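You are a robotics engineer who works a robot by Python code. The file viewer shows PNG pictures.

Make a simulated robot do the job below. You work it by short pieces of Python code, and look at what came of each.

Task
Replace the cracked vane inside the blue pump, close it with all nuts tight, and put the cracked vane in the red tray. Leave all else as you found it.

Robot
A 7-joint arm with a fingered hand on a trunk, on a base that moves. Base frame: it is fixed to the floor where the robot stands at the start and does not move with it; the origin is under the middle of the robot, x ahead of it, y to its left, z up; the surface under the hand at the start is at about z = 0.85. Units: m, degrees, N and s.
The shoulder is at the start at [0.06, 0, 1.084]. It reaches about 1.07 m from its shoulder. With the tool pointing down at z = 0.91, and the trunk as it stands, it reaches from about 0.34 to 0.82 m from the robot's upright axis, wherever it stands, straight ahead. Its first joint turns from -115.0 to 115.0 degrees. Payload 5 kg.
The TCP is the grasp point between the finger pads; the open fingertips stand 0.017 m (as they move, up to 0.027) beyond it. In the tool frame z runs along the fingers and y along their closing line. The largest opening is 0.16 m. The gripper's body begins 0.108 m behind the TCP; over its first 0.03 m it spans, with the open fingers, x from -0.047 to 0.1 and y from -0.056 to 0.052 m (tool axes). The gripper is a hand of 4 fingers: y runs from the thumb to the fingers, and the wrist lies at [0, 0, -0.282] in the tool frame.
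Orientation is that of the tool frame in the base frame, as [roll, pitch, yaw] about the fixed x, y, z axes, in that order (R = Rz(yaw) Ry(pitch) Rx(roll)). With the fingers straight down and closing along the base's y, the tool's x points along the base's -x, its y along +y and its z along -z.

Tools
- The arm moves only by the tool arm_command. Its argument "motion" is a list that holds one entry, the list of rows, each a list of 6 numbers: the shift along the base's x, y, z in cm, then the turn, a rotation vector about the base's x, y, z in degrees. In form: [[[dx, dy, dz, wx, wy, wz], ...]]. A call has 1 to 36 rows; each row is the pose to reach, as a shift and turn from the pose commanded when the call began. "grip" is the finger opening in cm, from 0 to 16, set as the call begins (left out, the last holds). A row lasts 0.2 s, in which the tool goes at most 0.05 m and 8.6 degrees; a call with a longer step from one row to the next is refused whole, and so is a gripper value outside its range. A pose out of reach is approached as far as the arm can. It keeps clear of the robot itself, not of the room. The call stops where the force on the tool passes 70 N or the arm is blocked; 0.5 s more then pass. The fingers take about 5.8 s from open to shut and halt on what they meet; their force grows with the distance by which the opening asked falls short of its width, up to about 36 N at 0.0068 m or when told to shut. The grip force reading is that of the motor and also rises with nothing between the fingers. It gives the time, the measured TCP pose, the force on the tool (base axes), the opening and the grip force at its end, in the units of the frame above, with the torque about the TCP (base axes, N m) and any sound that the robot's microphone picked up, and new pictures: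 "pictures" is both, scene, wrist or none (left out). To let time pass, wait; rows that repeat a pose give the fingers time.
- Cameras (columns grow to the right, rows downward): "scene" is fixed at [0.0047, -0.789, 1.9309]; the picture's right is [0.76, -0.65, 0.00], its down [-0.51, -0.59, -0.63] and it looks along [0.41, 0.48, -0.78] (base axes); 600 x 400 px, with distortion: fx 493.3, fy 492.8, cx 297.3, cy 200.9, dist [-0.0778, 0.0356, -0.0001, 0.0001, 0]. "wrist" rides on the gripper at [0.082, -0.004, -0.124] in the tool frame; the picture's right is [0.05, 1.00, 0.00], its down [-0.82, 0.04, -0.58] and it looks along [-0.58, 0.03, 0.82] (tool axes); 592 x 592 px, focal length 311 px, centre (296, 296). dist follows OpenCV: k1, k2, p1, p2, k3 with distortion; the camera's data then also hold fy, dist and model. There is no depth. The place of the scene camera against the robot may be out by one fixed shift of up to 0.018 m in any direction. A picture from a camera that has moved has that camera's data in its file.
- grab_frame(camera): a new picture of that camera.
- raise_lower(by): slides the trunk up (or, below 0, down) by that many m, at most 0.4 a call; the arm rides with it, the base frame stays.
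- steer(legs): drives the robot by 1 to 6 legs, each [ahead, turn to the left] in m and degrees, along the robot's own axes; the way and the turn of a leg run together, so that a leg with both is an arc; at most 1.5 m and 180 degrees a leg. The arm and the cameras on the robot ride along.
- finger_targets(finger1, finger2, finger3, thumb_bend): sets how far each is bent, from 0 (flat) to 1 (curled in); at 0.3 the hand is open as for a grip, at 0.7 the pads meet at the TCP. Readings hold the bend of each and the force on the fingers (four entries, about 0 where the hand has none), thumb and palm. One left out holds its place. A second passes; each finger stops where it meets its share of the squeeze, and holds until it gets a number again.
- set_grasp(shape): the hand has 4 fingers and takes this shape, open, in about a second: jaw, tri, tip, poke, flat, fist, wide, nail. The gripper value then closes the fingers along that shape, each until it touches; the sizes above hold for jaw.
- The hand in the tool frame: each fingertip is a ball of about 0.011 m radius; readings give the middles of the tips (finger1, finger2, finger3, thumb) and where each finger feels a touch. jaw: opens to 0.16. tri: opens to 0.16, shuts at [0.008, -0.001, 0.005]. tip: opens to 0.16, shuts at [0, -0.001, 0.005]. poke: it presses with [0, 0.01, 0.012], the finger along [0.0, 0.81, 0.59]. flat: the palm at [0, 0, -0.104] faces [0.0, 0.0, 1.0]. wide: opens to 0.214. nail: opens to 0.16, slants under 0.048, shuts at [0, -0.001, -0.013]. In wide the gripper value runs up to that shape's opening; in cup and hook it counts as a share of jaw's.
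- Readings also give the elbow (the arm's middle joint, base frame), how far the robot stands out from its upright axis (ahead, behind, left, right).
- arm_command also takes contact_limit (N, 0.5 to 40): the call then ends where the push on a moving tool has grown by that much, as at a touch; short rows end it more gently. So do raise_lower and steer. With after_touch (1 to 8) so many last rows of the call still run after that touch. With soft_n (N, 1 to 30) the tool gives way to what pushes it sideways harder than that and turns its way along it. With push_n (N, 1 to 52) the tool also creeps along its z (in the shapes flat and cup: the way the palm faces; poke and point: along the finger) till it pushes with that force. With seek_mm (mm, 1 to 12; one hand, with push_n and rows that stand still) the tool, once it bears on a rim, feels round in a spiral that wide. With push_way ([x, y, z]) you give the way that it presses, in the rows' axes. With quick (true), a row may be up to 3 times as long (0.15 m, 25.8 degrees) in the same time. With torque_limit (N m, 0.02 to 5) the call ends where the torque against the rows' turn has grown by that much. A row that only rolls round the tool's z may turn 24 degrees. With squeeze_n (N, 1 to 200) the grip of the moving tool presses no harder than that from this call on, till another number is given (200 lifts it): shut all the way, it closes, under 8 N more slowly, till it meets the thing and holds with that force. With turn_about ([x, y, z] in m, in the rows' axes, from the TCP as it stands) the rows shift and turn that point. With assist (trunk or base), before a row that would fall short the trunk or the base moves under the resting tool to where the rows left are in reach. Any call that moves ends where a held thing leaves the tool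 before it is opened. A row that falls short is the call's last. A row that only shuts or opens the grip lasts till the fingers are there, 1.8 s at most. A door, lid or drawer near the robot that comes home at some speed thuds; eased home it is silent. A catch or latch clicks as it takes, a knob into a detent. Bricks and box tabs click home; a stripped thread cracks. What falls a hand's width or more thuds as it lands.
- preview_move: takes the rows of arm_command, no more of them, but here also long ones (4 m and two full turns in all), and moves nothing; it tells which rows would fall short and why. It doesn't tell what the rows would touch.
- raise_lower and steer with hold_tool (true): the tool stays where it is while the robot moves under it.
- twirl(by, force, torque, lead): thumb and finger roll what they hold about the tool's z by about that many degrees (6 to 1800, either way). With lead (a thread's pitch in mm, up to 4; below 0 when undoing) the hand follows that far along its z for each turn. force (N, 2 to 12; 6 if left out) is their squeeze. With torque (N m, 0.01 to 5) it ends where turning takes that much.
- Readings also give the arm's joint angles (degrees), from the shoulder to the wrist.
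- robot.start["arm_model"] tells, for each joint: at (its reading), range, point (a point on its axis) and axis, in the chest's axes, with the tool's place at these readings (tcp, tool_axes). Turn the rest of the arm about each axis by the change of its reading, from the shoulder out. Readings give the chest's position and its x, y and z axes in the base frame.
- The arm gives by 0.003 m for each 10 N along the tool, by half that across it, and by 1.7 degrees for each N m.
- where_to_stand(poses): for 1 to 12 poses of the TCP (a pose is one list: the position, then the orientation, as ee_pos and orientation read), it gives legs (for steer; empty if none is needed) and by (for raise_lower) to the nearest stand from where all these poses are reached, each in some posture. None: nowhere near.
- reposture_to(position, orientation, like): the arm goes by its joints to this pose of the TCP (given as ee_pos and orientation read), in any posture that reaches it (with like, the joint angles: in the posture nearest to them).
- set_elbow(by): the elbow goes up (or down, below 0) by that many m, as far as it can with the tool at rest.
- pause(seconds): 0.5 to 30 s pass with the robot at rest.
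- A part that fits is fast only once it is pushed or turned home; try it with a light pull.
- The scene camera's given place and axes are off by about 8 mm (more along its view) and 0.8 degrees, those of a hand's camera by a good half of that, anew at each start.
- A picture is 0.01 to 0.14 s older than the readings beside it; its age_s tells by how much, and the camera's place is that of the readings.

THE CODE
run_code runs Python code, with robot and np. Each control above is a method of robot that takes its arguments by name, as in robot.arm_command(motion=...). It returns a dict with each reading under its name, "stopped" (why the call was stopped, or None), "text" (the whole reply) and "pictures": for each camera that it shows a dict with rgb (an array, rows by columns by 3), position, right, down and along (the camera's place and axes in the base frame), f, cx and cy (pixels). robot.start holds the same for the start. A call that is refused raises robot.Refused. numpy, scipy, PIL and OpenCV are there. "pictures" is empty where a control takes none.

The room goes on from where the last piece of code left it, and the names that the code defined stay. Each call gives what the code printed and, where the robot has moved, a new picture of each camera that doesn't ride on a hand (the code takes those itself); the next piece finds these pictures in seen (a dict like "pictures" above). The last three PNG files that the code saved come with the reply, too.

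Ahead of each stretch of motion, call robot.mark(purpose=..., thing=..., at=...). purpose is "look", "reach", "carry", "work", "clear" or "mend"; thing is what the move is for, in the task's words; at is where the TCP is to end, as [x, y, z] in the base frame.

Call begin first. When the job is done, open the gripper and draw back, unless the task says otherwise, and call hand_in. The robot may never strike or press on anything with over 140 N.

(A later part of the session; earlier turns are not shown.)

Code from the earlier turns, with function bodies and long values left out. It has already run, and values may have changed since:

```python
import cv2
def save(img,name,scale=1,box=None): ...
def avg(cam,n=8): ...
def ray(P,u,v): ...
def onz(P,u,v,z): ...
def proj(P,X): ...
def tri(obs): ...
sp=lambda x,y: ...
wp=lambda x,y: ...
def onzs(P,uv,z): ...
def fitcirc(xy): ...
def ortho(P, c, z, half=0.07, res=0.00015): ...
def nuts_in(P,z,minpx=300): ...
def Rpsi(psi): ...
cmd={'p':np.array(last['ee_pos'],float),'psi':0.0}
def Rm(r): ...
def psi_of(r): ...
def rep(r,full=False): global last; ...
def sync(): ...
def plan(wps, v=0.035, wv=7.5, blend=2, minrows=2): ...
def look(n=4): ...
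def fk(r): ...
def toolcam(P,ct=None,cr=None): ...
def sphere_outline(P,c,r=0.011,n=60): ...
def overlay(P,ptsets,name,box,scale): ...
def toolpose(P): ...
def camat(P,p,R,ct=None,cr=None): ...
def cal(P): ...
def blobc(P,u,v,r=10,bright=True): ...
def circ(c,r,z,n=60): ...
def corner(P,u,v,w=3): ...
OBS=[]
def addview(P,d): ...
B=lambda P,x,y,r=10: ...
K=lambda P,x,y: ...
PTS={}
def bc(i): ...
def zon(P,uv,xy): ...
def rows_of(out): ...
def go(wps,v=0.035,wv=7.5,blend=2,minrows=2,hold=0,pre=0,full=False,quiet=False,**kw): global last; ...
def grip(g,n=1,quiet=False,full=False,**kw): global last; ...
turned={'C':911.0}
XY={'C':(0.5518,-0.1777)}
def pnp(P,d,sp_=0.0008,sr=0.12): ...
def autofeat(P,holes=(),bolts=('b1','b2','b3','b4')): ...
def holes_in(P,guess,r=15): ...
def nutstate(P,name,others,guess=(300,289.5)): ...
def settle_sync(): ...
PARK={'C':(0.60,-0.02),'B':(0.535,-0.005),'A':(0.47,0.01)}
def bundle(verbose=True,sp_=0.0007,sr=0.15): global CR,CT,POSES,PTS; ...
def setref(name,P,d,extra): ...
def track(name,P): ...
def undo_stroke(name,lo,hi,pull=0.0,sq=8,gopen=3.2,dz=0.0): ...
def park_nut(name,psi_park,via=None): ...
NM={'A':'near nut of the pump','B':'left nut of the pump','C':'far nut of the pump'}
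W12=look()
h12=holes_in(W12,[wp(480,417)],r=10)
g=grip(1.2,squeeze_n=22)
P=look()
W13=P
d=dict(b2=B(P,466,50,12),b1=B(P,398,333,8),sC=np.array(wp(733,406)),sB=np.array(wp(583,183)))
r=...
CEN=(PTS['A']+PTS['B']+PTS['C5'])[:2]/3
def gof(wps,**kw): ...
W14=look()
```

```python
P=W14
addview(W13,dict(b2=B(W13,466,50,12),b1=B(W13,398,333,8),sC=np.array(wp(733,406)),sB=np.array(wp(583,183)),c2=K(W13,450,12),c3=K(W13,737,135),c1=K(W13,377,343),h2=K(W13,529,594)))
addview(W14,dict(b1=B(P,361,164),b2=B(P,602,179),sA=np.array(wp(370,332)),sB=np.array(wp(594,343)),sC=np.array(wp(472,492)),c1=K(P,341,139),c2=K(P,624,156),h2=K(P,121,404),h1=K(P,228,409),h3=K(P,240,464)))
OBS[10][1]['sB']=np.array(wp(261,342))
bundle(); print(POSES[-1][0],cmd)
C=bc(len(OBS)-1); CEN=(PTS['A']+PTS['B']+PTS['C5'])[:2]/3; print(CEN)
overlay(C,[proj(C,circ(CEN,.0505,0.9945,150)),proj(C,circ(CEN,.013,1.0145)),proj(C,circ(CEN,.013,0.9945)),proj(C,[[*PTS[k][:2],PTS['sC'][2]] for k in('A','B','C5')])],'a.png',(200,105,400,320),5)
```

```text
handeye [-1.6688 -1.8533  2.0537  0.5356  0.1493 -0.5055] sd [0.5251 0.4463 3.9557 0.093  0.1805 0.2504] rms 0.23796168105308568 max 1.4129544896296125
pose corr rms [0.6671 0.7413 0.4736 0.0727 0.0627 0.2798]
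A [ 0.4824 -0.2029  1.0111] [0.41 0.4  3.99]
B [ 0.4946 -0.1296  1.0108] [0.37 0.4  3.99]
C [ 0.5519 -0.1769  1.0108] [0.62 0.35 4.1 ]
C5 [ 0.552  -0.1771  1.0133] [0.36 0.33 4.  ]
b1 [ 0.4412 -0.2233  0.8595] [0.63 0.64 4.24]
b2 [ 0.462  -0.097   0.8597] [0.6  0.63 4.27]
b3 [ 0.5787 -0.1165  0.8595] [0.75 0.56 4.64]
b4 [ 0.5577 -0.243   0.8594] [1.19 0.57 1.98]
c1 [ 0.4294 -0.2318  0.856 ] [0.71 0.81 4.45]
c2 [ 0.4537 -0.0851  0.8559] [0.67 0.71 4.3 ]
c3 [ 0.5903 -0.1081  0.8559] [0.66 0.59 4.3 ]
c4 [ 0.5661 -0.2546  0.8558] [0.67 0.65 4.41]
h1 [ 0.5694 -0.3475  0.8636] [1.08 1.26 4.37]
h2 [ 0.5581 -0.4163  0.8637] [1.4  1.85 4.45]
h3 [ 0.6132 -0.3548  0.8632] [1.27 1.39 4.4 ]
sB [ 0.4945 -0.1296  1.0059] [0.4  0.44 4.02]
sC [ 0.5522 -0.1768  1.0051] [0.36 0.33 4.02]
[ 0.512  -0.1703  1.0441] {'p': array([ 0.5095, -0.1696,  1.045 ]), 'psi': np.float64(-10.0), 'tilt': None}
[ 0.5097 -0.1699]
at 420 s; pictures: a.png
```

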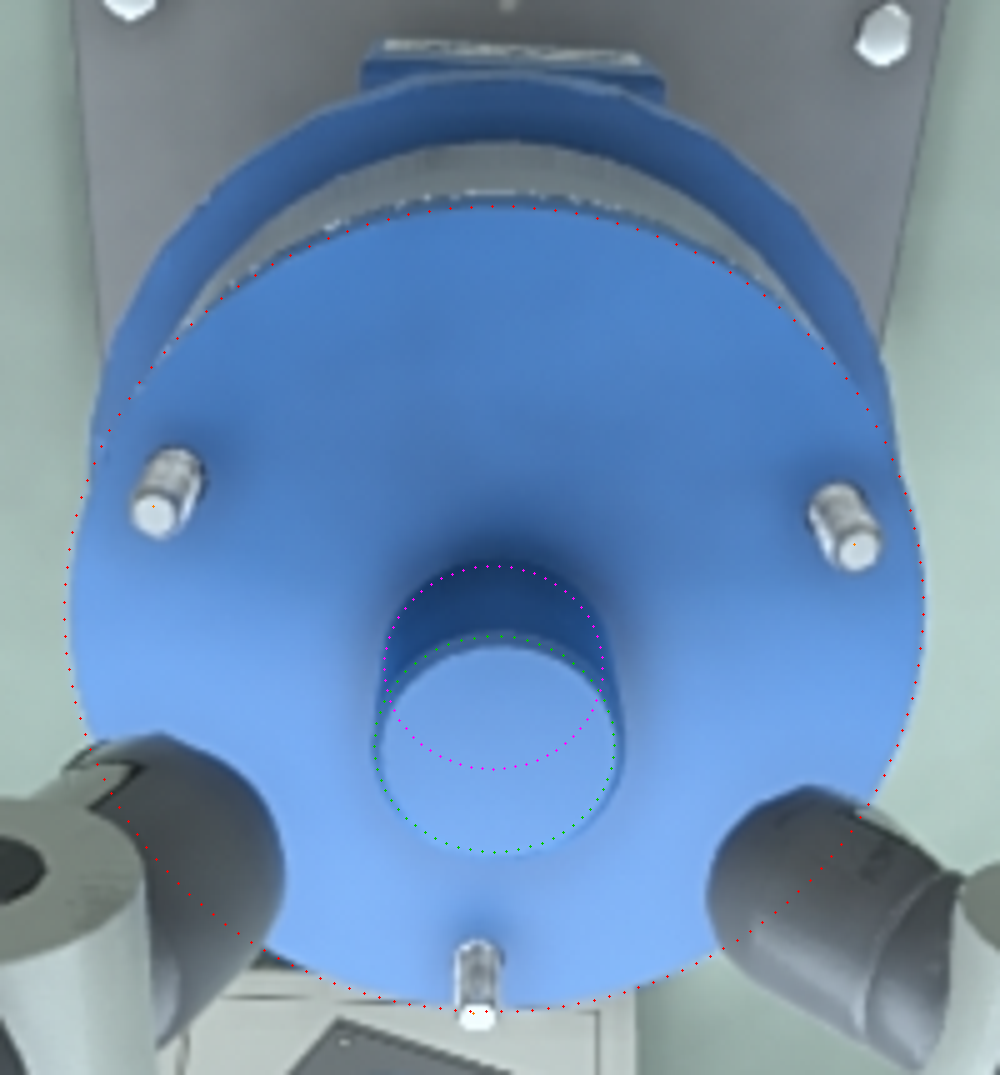

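```python
PTS['sA']=onz(C,*wp(370,332),1.0057)
def feats(P,keys,C0=None,thr=0.8,search=0.005):
    C0=C0 or cal(P); d={}
    for k in keys:
        X=PTS[k]; uv=proj(C0,X)[0]
        if not(8<uv[0]<584 and 8<uv[1]<584): continue
        v=X-C0['position']; v/=np.linalg.norm(v)
        c=[(float((X-bc(i)['position'])@v/np.linalg.norm(X-bc(i)['position'])),i) for i in range(len(POSES)) if k in OBS[i][1]]
        if not c: continue
        i=max(c)[1]; Cr=bc(i); Xr=onz(Cr,*OBS[i][1][k],X[2])
        half=0.0040 if k[0]=='s' else 0.008; res=0.0001 if k[0]=='s' else 0.0002
        a=ortho(Cr,Xr,X[2],half,res).astype(np.float32); b=ortho(C0,X,X[2],half+search,res).astype(np.float32)
        m=cv2.matchTemplate(b,a,cv2.TM_CCOEFF_NORMED); _,s,_,l=cv2.minMaxLoc(m); o=(np.array(l)-(np.array(m.shape[::-1])-1)/2)*res
        if s>thr: d[k]=proj(C0,X+[-o[1],-o[0],0])[0]
    return d
ALLF=['b1','b2','b3','b4','c1','c2','c3','c4','h1','h2','h3','sA','sB','sC']
def locate(P,keys=None,verbose=True):
    d=feats(P,keys or ALLF); C=pnp(P,d,sr=0.2)
    while C['err']>1.0 and len(d)>3:
        k=max(d,key=lambda k:np.linalg.norm(proj(C,PTS[k])[0]-d[k])); del d[k]; C=pnp(P,d,sr=0.2)
    C['d']=d
    if verbose: print('located',C['tp'],C['tR'].as_euler('xyz',degrees=True).round(2),'reading',toolpose(P)[0],list(d),round(C['err'],2))
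    return C
cmd['p']=POSES[-1][0].copy()
go([(*CEN,1.0140,-10)],v=0.006,grip=3.5)
W15=look(); C=locate(W15)
overlay(C,[proj(C,circ(CEN,.0505,0.9945,150)),proj(C,circ(CEN,.013,1.0145)),proj(C,[[*C['tp'][:2],1.0145]])],'a.png',(180,105,420,370),4)
```

```text
t 422.2 pos [0.5054, -0.1694, 1.014] ori [179.8, 0.2, 170.0] F [0.1, 0.5, 0.2] T [0.0, 0.0, 0.04] w 0.0368 ff [0.1, 0.0, 0.1, 0.0, 0.0, 0.0] tips [-0.0004, 0.0283, 0.0058] [-0.0008, -0.0301, 0.0033] stop None {}
located [ 0.5077 -0.1701  1.0131] [179.74   0.07 170.06] reading [ 0.5067 -0.1706  1.0129] ['b1', 'b2', 'c1', 'c2', 'h1', 'h2', 'h3'] 0.37
at 422 s; pictures: scene, a.png
```

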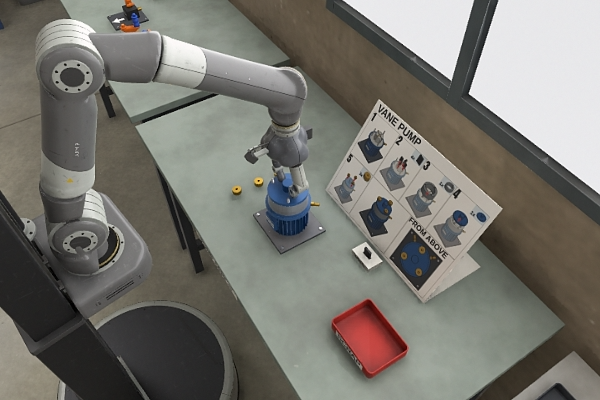

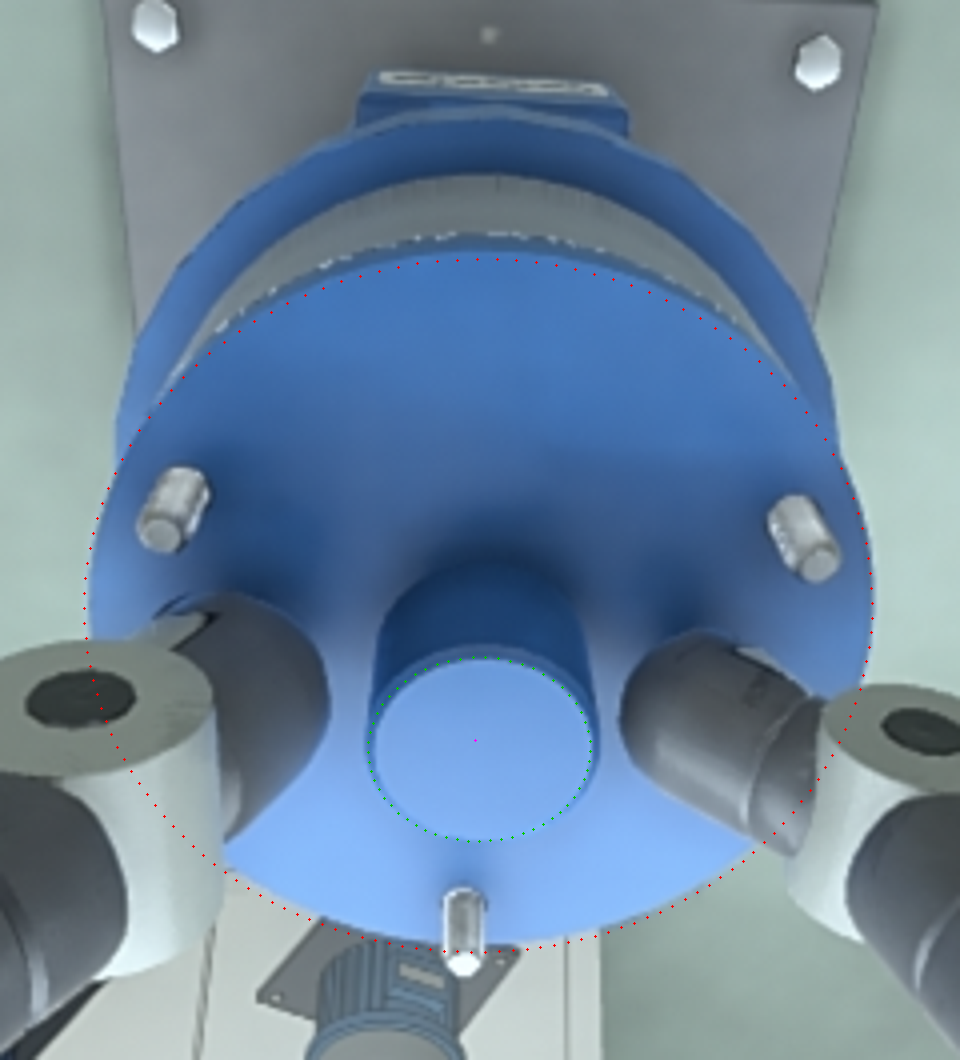

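```python
cmd['p']=np.array([0.5081,-0.1702,1.0135])
go([(0.5093,-0.1698,1.0137,-10)],minrows=2,blend=1,grip=2.9,squeeze_n=20)
g=grip(1.2); print(g['touch'])
W16=look(); C16=locate(W16); cmdCover=dict(p=cmd['p'].copy(),psi=cmd['psi'])
robot.mark(purpose='carry',thing='pump cover',at=[0.50,0.13,0.875])
r=go([(0.5093,-0.1698,1.05,-10)],v=0.004,blend=2,hold=2); print(r.get('mean force'),r.get('touch'))
W17=look(); C17=locate(W17)
save(np.hstack([W16['rgb'][70:390,170:430],W17['rgb'][70:390,170:430]]),'a.png',3)
S=avg('scene',6); save(S['rgb'],'s.png',9,(245,140,335,230))
```

```text
t 423.5 pos [0.5086, -0.1683, 1.0139] ori [179.7, 0.2, 170.0] F [0.1, 0.2, -0.7] T [0.0, -0.02, -0.02] w 0.028 ff [0.0, 5.3, 0.0, 0.0, 5.0, 0.1] tips [0.0006, 0.0209, 0.0048] [0.0, -0.0254, 0.0036] stop None {}
t 424.4 pos [0.5091, -0.1679, 1.0136] ori [179.7, 0.2, 170.0] F [-1.2, -1.2, 0.0] T [0.01, -0.01, 0.01] w 0.0267 ff [0.0, 16.5, 0.0, 0.0, 17.3, 0.0] tips [-0.0002, 0.0198, 0.0048] [-0.0003, -0.0235, 0.0022] stop None {}
[None, [-0.0009, 0.0137, 0.0049], None, [-0.0028, -0.0145, 0.0038]]
located [ 0.5094 -0.1689  1.0133] [179.79  -0.19 170.09] reading [ 0.508  -0.1688  1.0134] ['b1', 'b2', 'c1', 'c2', 'h1', 'h2', 'sA', 'sB'] 0.43
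t 427.4 pos [0.5087, -0.1683, 1.0507] ori [179.7, 0.2, 170.0] F [-1.1, -0.4, -2.6] T [0.02, 0.02, -0.02] w 0.0253 ff [0.0, 16.9, 0.0, 0.1, 16.9, 0.0] tips [-0.0003, 0.0207, 0.0041] [-0.0003, -0.0235, 0.0022] stop None {}
[-0.26, -0.11, -2.14] [None, [-0.0017, 0.0139, 0.0045], None, [-0.0019, -0.0139, 0.0036]]
located [ 0.5091 -0.169   1.0498] [179.73   0.01 170.05] reading [ 0.5091 -0.1692  1.0497] ['b1', 'b2', 'c1', 'c2', 'h1', 'h2', 'h3'] 0.34
at 427 s; pictures: scene, a.png, s.png
```

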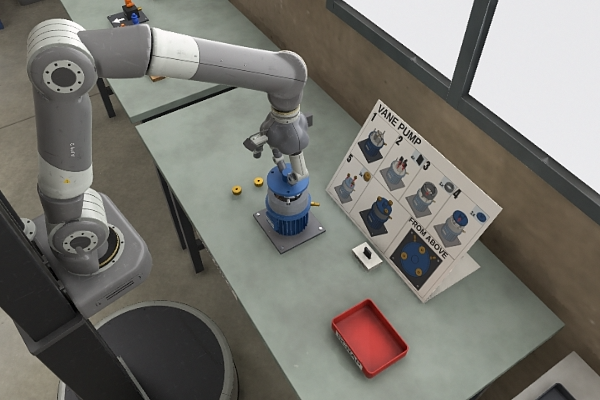

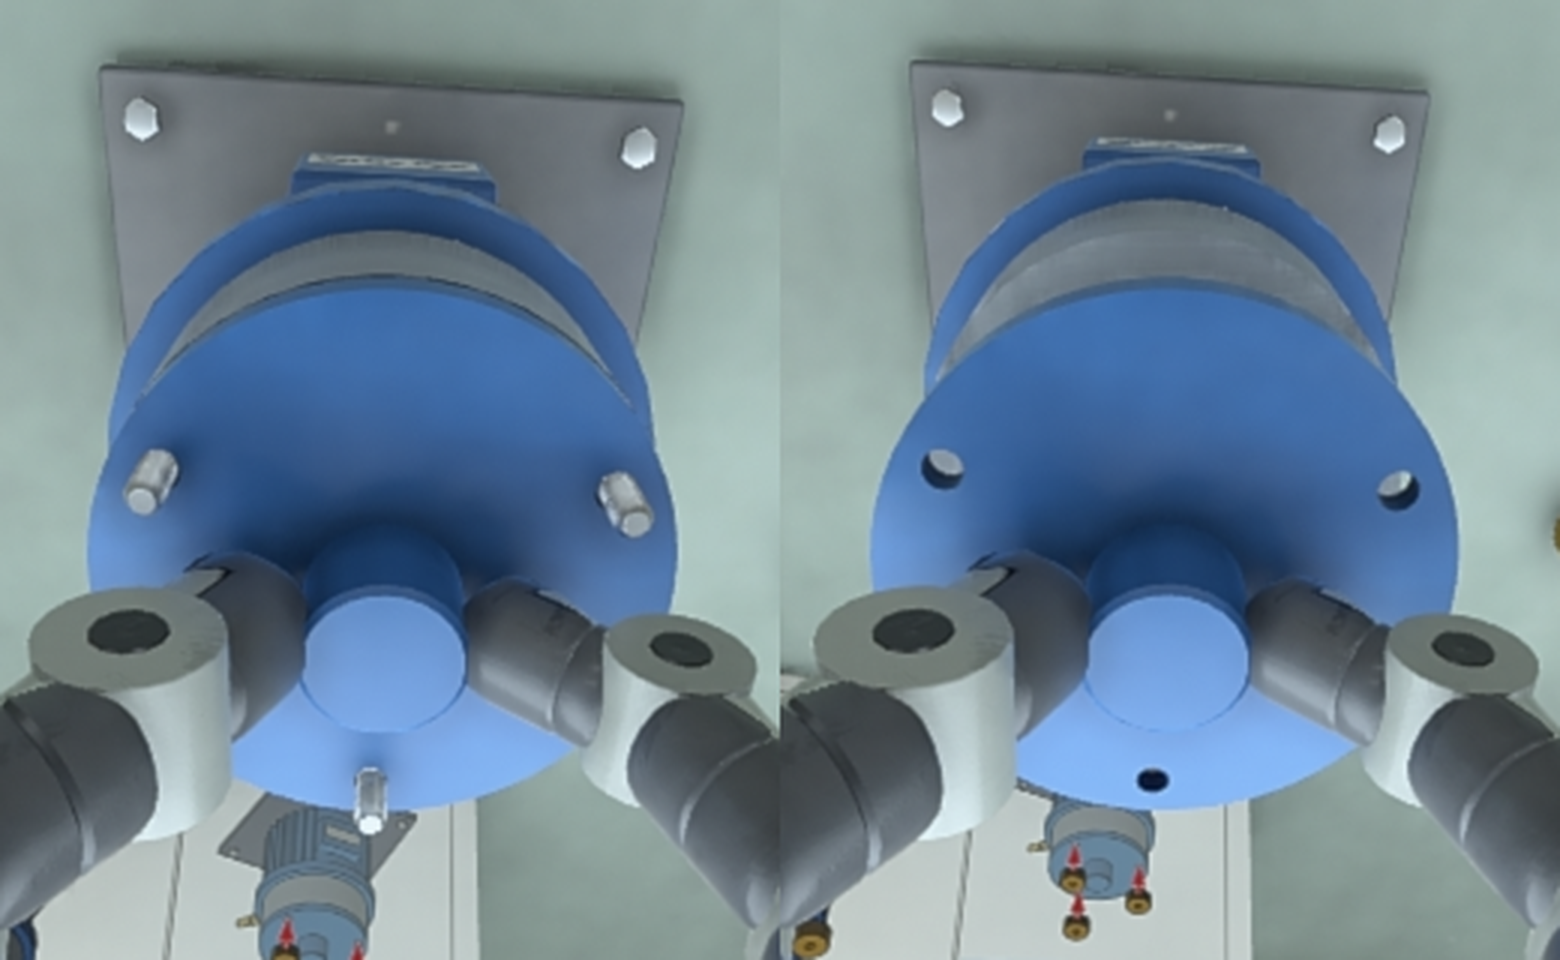

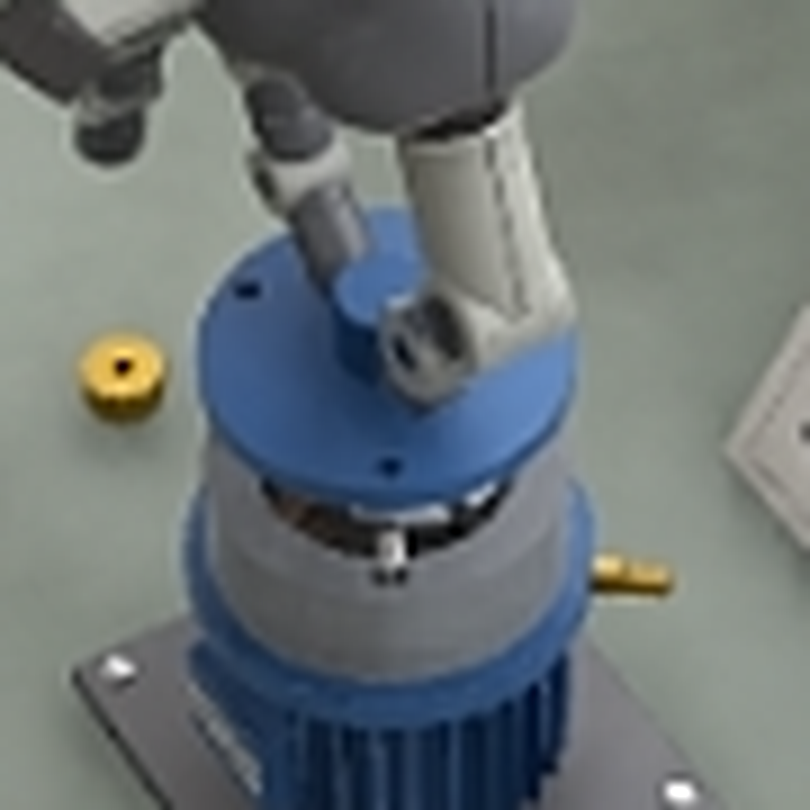

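```python
PCOV=(0.60,0.11)
robot.mark(purpose='carry',thing='pump cover',at=[*PCOV,0.874])
go([(0.555,-0.02,1.045,-10),(*PCOV,0.96,-10),(*PCOV,0.884,-10)],v=0.028,blend=3)
r=go([(*PCOV,0.866,-10)],v=0.0015,blend=1,contact_limit=3.5)
cmd['p']=np.array([*PCOV,cmd['p'][2]]); cmd['psi']=-10.
W18=look(); print(toolpose(W18)[0]); save(W18['rgb'],'w.png',1.6)
S=avg('scene',8); save(S['rgb'],'s.png',12,(255,160,325,225))
```

```text
t 431.4 pos [0.5984, 0.1111, 0.8845] ori [179.8, 0.1, 170.0] F [-0.4, -0.4, -3.0] T [0.03, -0.02, 0.0] w 0.0253 ff [0.0, 16.9, 0.0, 0.0, 16.9, 0.0] tips [-0.0003, 0.0207, 0.0041] [-0.0003, -0.0235, 0.0022] stop None {}
t 433.4 pos [0.5993, 0.1104, 0.8783] ori [179.7, 0.2, 170.0] F [-0.4, -0.2, -1.9] T [0.02, -0.02, -0.01] w 0.0253 ff [0.0, 16.9, 0.0, 0.1, 17.0, 0.0] tips [-0.0003, 0.0207, 0.0041] [-0.0003, -0.0235, 0.0022] stop stopped in row 7: the force on the tool changed by as much as was asked; the commanded pose now lies on the row's line, as far along as the tool got {}
[0.6009 0.1103 0.8795]
at 433 s; pictures: scene, w.png, s.png
```

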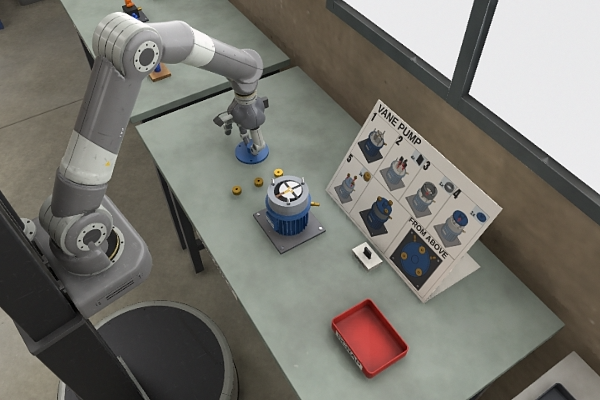

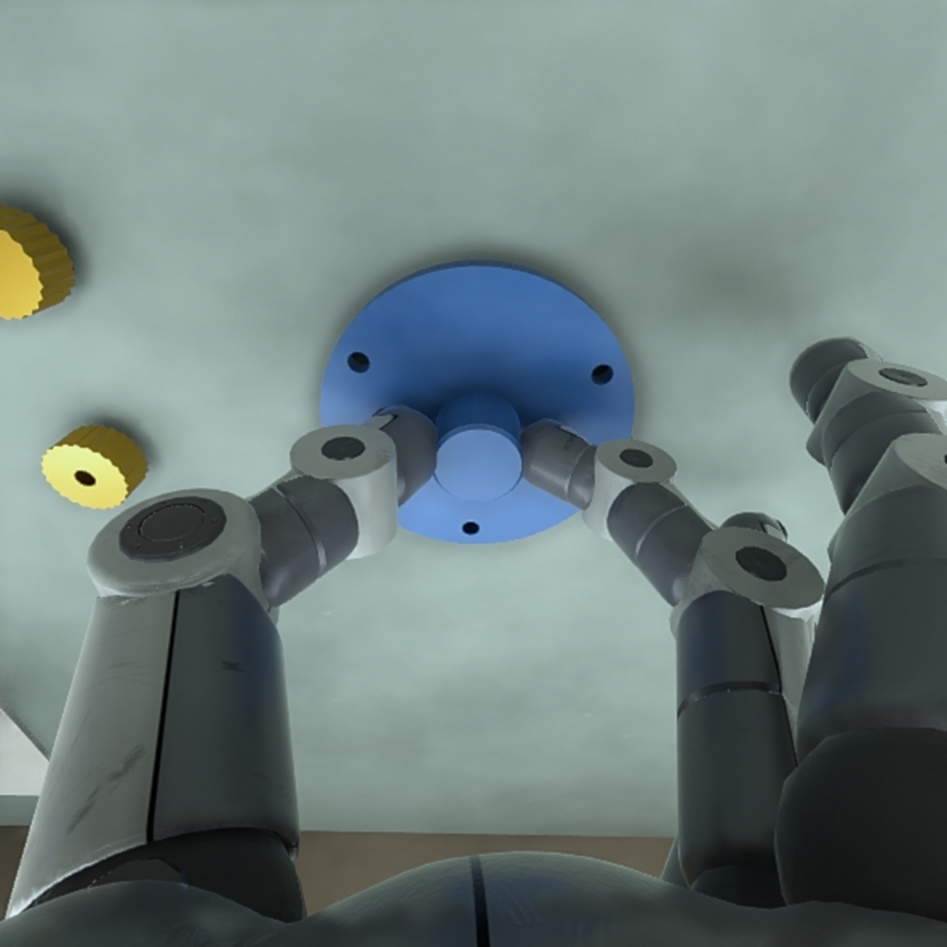

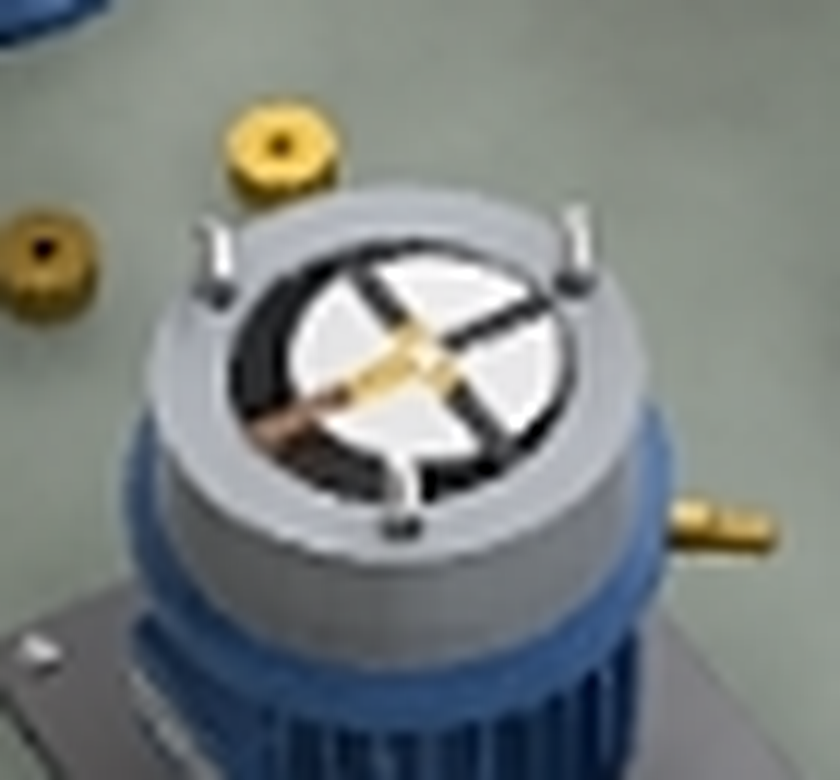

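```python
robot.mark(purpose='clear',thing='pump cover',at=[*PCOV,0.95])
cmd['p'][2]=0.8788
go([(*PCOV,0.8782,-10)],minrows=3,blend=1,grip=3.8)
W19=look(); print(toolpose(W19)[0])
robot.mark(purpose='reach',thing='pump ring',at=[*CEN,0.98])
gof([(*PCOV,0.96,-10),(0.55,-0.04,1.05,-10),(*CEN,1.045,-10)],v=0.035,blend=3)
rep(robot.set_grasp(shape='jaw'))
W20=look(6); C20=locate(W20); save(W20['rgb'],'w.png',1.6); save(W20['rgb'],'a.png',6,(205,110,395,320))
save(np.hstack([W18['rgb'][150:360,180:420],W19['rgb'][150:360,180:420]]),'b.png',3)
```

```text
t 435.1 pos [0.5989, 0.1117, 0.8786] ori [179.8, 0.2, 170.0] F [0.8, -0.1, 0.3] T [0.03, 0.06, -0.03] w 0.0389 ff [0.0, 0.0, 0.0, 0.0, 0.1, 0.1] tips [-0.0002, 0.0293, 0.0065] [-0.0006, -0.0306, 0.0035] stop None {}
[0.5994 0.1109 0.8785]
t 438.8 pos [0.5099, -0.1695, 1.0443] ori [179.7, 0.2, 170.1] F [-0.3, -0.4, -0.1] T [0.0, -0.02, -0.03] w 0.0391 ff [0.1, 0.0, 0.0, 0.1, 0.0, 0.0] tips [-0.0002, 0.0293, 0.0065] [-0.0006, -0.0306, 0.0035] stop None {}
t 439.7 pos [0.5102, -0.1693, 1.0442] ori [179.8, 0.2, 170.0] F [-0.4, -0.6, 0.4] T [0.01, 0.02, 0.03] w 0.1595 ff [0.0, 0.0, 0.0, 0.1, 0.1, 0.0] tips [-0.0001, 0.0881, 0.0069] [-0.0003, -0.0886, 0.0052] stop None {}
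located [ 0.5112 -0.1699  1.0433] [179.81  -0.13 170.06] reading [ 0.5101 -0.1694  1.0427] ['b1', 'b2', 'c1', 'c2', 'h2', 'sC'] 0.36
at 440 s; pictures: scene, w.png, a.png, b.png
```

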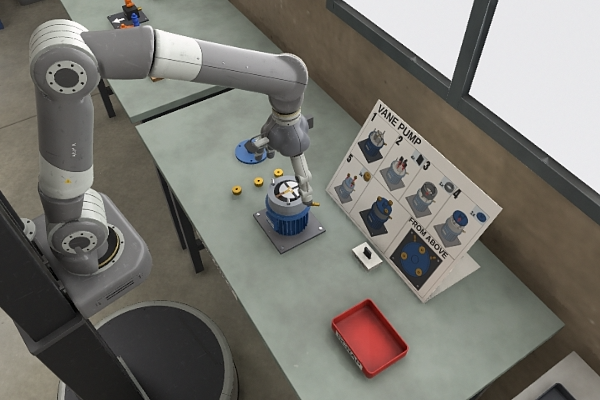

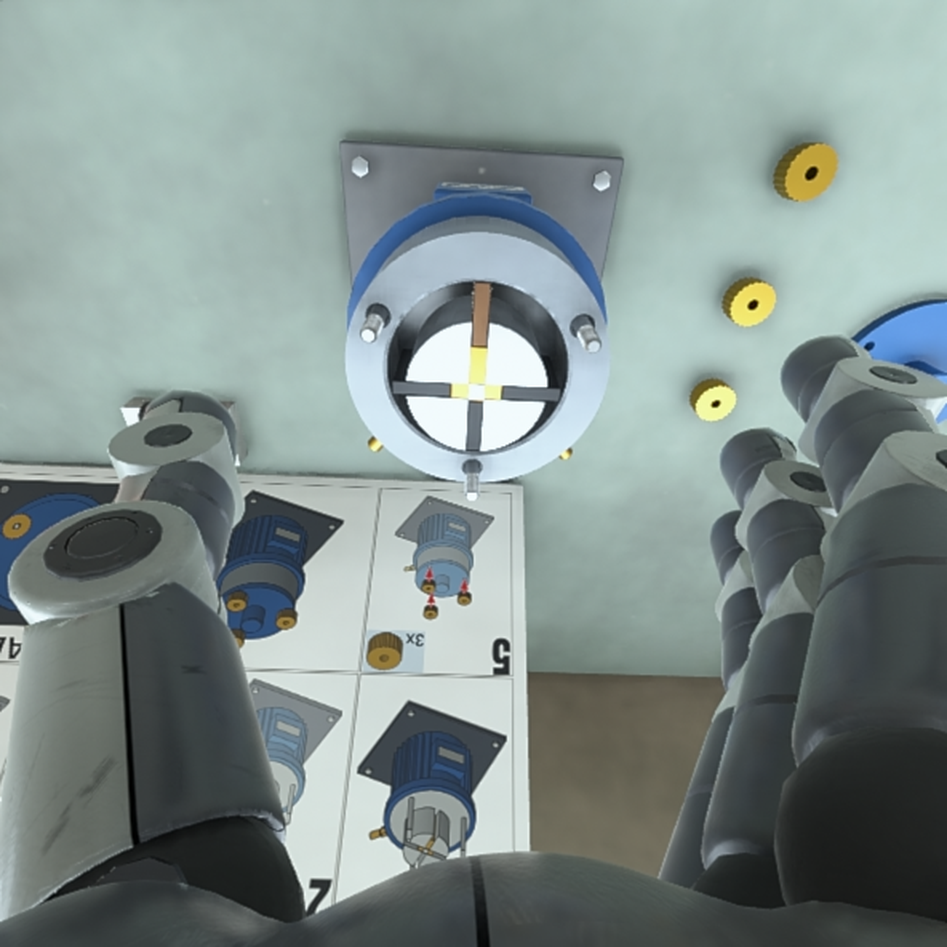

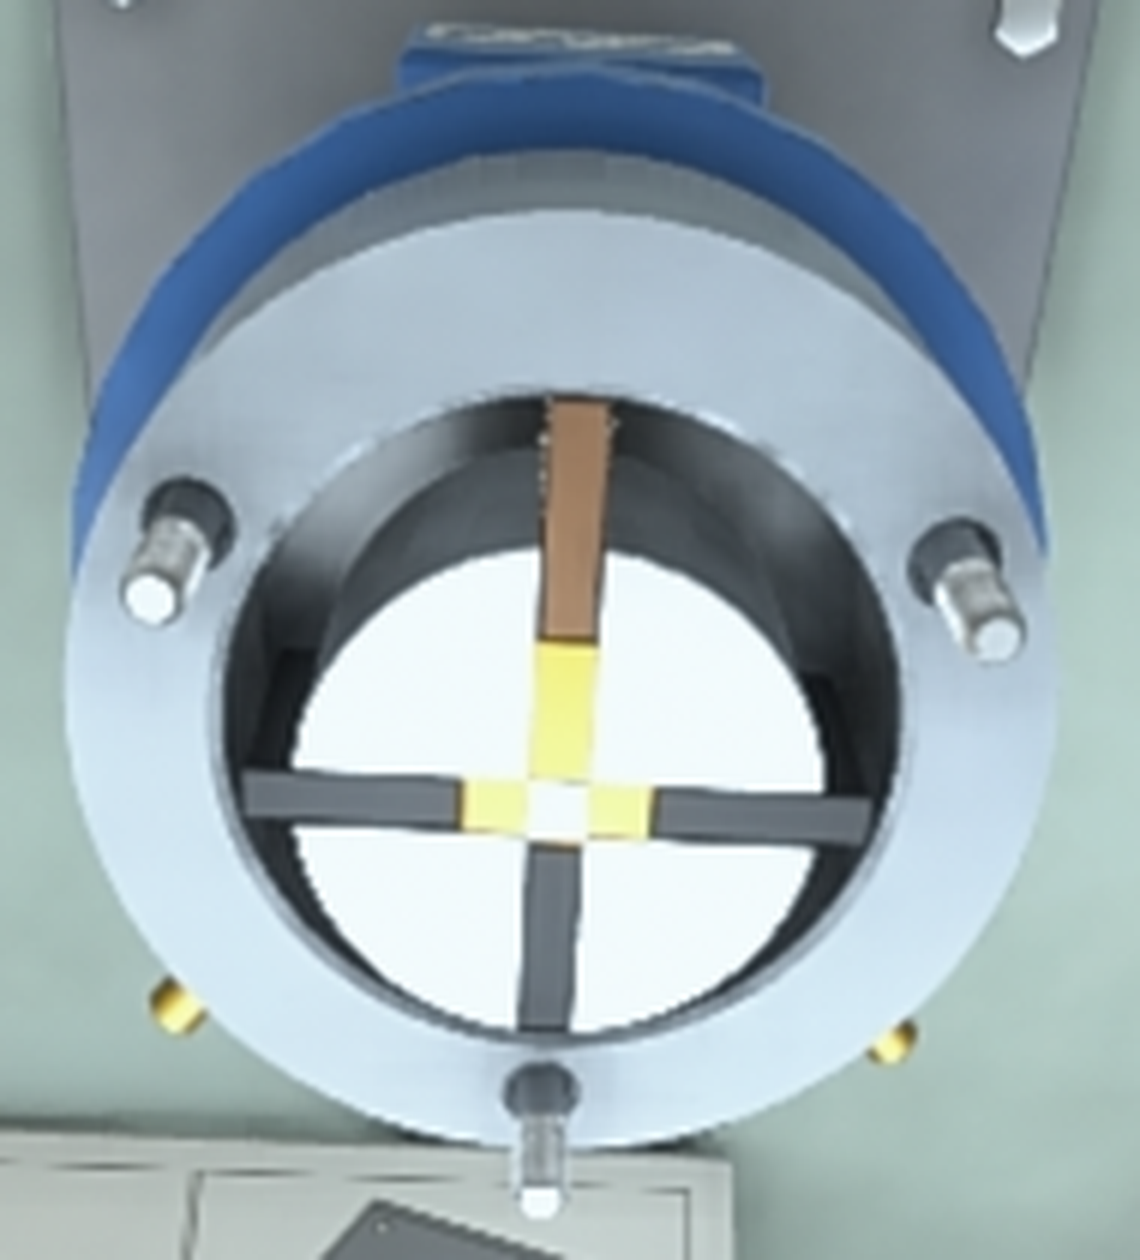

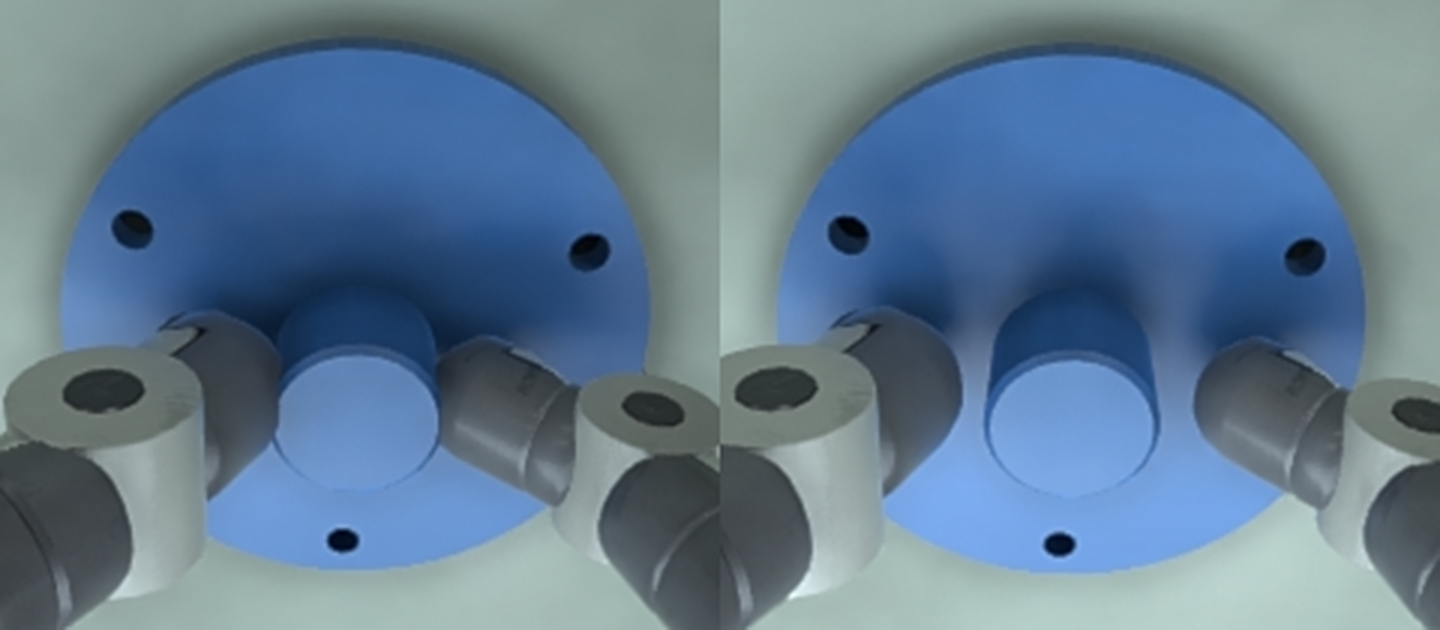

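```python
zp=lambda x,y:np.array((205+x/6-.5,110+y/6-.5))
d=dict(C20['d']); d.update(sA=zp(149,601),sB=zp(994,638),sC=zp(540,1201)); C20=pnp(W20,d,sr=0.2); print(C20['tp'],C20['err'])
addview(W20,d); POSES.append((C20['tp'],C20['tR']))
outer=[zp(*p) for p in [(570,209),(65,700),(1058,700),(560,1146),(200,997),(885,1018),(300,290),(850,305),(135,470),(1005,500)]]
for z in (0.982,0.984,0.986,0.988): print(z,fitcirc(onzs(C20,outer,z)[:,:2]))
for z in (0.952,0.955,0.958): print(z,np.linalg.norm(onz(C20,*zp(572,149),z)[:2]-CEN),np.linalg.norm(onz(C20,*zp(575,66),z)[:2]-CEN))
ZT=0.985
for n,p in dict(v_out1=(548,398),v_out2=(614,401),v_in1=(538,638),v_in2=(600,641),hub=(559,810),l1=(243,793),l2=(461,804),r1=(655,815),r2=(870,822),f1=(554,846),f2=(545,1030),slot1=(534,660),slot2=(600,662)).items(): print(n,onz(C20,*zp(*p),ZT))
print('rotor',fitcirc(onzs(C20,[zp(*p) for p in [(530,548),(620,552),(292,760),(824,780),(510,1028),(590,1030),(380,615),(750,628)]],ZT)[:,:2]))
print('bore',fitcirc(onzs(C20,[zp(*p) for p in [(530,396),(630,402),(222,715),(901,730),(550,1036),(320,497),(820,520)]],ZT)[:,:2]))
save(ortho(C20,CEN,ZT,0.06,0.0001),'o.png')
```

```text
[ 0.5112 -0.1698  1.0428] 0.44802677893153486
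0.982 (array([ 0.5109, -0.1698,  0.0509]), np.float64(0.000586528499029087))
0.984 (array([ 0.51  , -0.1697,  0.0503]), np.float64(0.0005800941441268924))
0.986 (array([ 0.5091, -0.1696,  0.0497]), np.float64(0.0005736587361951283))
0.988 (array([ 0.5083, -0.1695,  0.0492]), np.float64(0.0005672229557304871))
0.952 0.05124987870466025 0.05865750243562091
0.955 0.05163170402802758 0.05893485003622501
0.958 0.05201356155196126 0.059212226843172955
v_out1 [ 0.4749 -0.1668  0.985 ]
v_out2 [ 0.4759 -0.1608  0.985 ]
v_in1 [ 0.4976 -0.1704  0.985 ]
v_in2 [ 0.4986 -0.1643  0.985 ]
hub [ 0.5164 -0.1704  0.985 ]
l1 [ 0.5107 -0.203   0.985 ]
l2 [ 0.5145 -0.1805  0.985 ]
r1 [ 0.5181 -0.1604  0.985 ]
r2 [ 0.5214 -0.1379  0.985 ]
f1 [ 0.5205 -0.1714  0.985 ]
f2 [ 0.5433 -0.175   0.985 ]
slot1 [ 0.4998 -0.1711  0.985 ]
slot2 [ 0.5007 -0.1645  0.985 ]
rotor (array([ 0.5163, -0.1706,  0.0277]), np.float64(0.0002428699012935981))
bore (array([ 0.5097, -0.1694,  0.0348]), np.float64(0.0002883665318063928))
at 440 s; pictures: o.png
```

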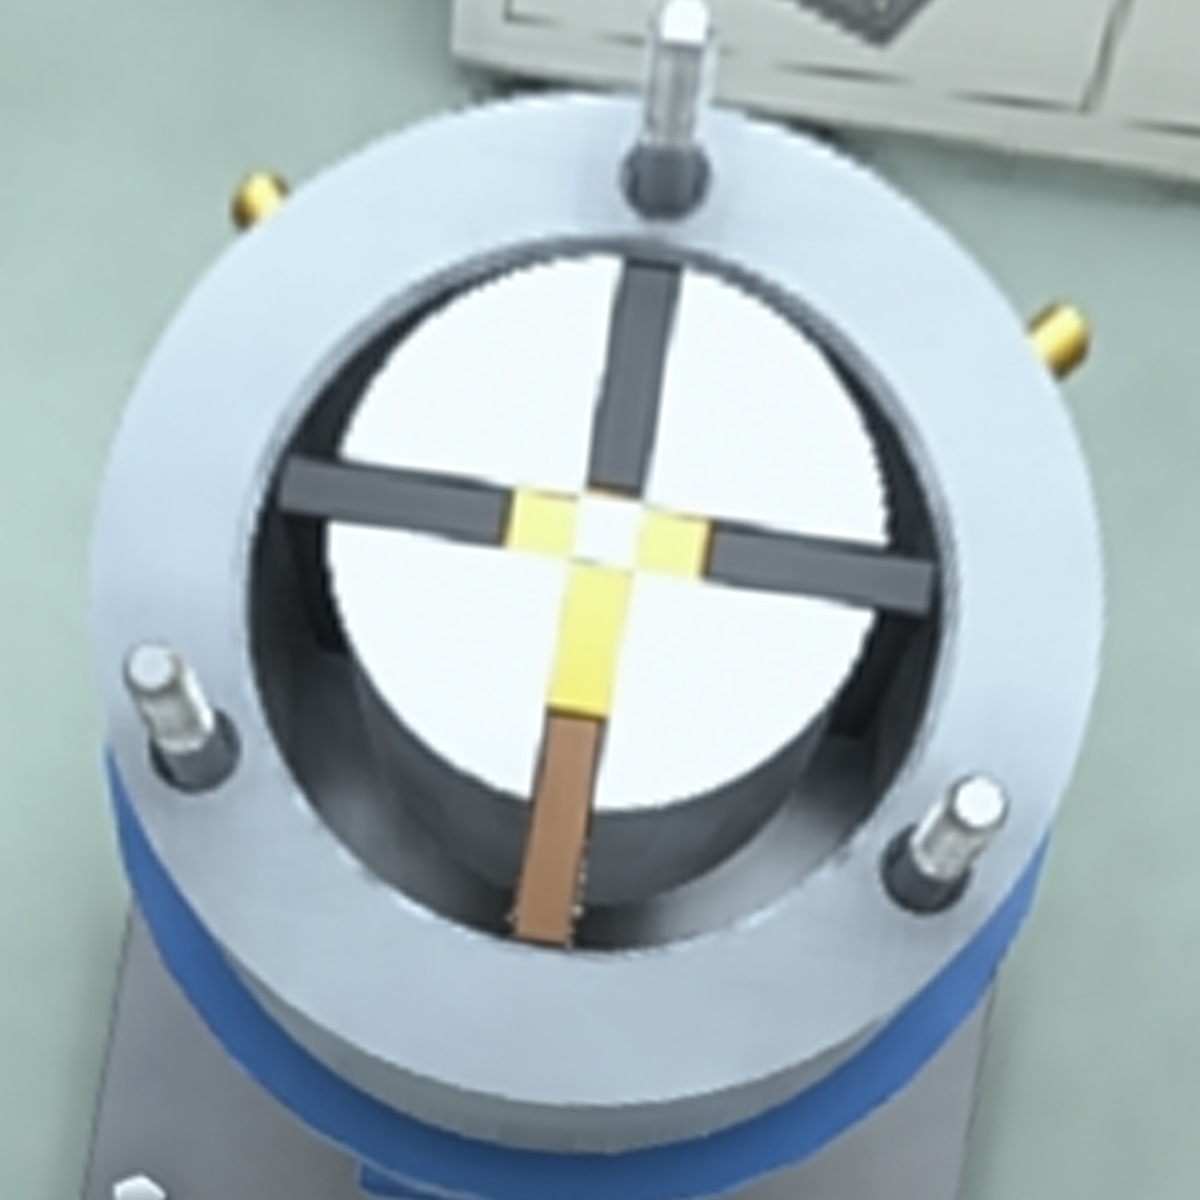

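```python
print(cmd)
cmd['p']=np.array([0.5101,-0.1698,1.0440])
go([(*CEN,0.980,-10)],v=0.009,blend=2,grip=11.6,squeeze_n=25)
W21=look(); C21=locate(W21)
overlay(C21,[proj(C21,circ(C21['tp'],.0505,0.985,150)),proj(C21,circ(CEN,.0505,0.946,150))],'a.png',(100,120,500,440),3)
```

```text
{'p': array([ 0.5097, -0.1699,  1.045 ]), 'psi': np.float64(-10.0), 'tilt': None}
t 442.0 pos [0.509, -0.1687, 0.9825] ori [179.7, 0.1, 170.0] F [-0.8, 0.2, -0.6] T [0.03, 0.03, -0.01] w 0.1134 ff [0.2, 0.0, 0.1, 0.1, 0.1, 0.0] tips [0.0001, 0.0682, 0.0074] [-0.0004, -0.0701, 0.0037] stop None {}
located [ 0.5099 -0.1689  0.9801] [179.82  -0.13 170.05] reading [ 0.5102 -0.1686  0.9816] ['b1', 'b2', 'c1', 'c2', 'h2', 'sA'] 0.44
at 442 s; pictures: scene, a.png
```

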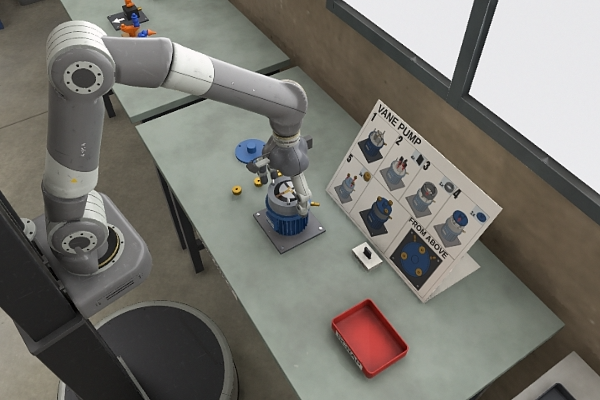

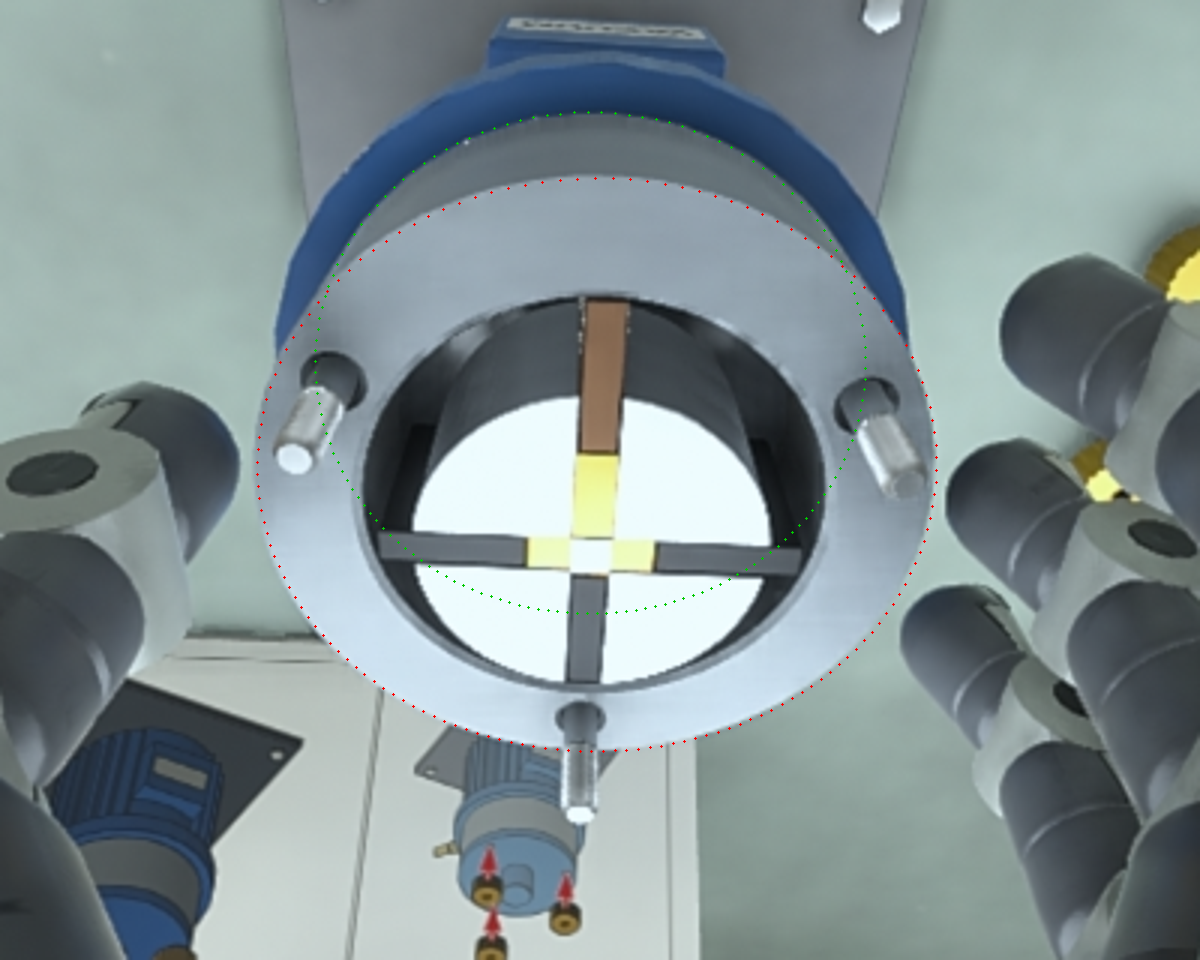

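```python
g=grip(7.0,n=2,full=True)
W22=look(); C22=locate(W22); cmdRing=dict(p=cmd['p'].copy(),psi=cmd['psi'])
robot.mark(purpose='carry',thing='pump ring',at=[0.47,0.16,0.884])
r=go([(*CEN,1.000,-10)],v=0.003,blend=2); print(r.get('touch'))
W23=look(); C23=locate(W23)
save(np.hstack([W22['rgb'][120:420,150:460],W23['rgb'][120:420,150:460]]),'a.png',2.6)
```

```text
t: 443.4
ee_pos: [0.5088, -0.1687, 0.9823]
orientation: [179.5, 0.2, 170.2]
wrist_force: [0.4, 1.5, -0.4]
mean force: [0.13, -0.28, -0.09]
wrist_torque: [0.07, -0.06, 0.0]
gripper_width: 0.0887
finger_force: 25.3
shape: jaw
bend: [0.5, 0.46, 0.5, 0.47]
finger forces: [7.1, 10.5, 7.4, 0.1, 25.4, 0.0]
fingertips: [[0.0301, 0.0497, 0.006], [0.0007, 0.0583, 0.0065], [-0.0303, 0.0503, 0.0059], [-0.0001, -0.0601, 0.0054]]
touch: [[0.0258, 0.043, 0.0062], [0.0003, 0.0498, 0.0061], [-0.0266, 0.0425, 0.0062], [-0.0001, -0.0508, 0.005]]
joint angles: [19.4, 13.8, -1.7, 110.2, -16.9, 65.5, -119.4]
elbow: [0.1838, -0.0428, 1.4487]
joints allow a turn about the tool's z of: [360.0, -60.0]
trunk travel left (down, up): [-0.693, 0.297]
robot x, y, heading: [-0.0021, 0.0006, -0.0]
stands out: [0.573, 0.302, 0.345, 0.345]
chest position: [0.0006, 0.0004, 1.0841]
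chest axes: [[1.0, 0.0, -0.0001], [0.0, 1.0, 0.0], [0.0001, 0.0, 1.0]]
located [ 0.5093 -0.1698  0.98  ] [179.56   0.06 170.09] reading [ 0.5094 -0.1696  0.9807] ['b1', 'b2', 'c1', 'c2', 'h2'] 0.51
t 445.4 pos [0.5072, -0.1694, 1.0013] ori [179.7, 0.1, 170.0] F [0.7, 1.1, -3.8] T [-0.02, -0.01, -0.03] w 0.0884 ff [7.1, 10.8, 7.3, 0.0, 25.3, 0.0] tips [0.0002, 0.0565, 0.0057] [-0.0004, -0.0595, 0.0045] stop None {}
[[0.0255, 0.0432, 0.0066], [0.0003, 0.05, 0.0063], [-0.0259, 0.0427, 0.0063], [-0.0001, -0.0504, 0.0047]]
located [ 0.5095 -0.169   0.9997] [179.68   0.   170.09] reading [ 0.5094 -0.1687  1.0004] ['b1', 'b2', 'c1', 'c2', 'h2'] 0.27
at 445 s; pictures: scene, a.png
```

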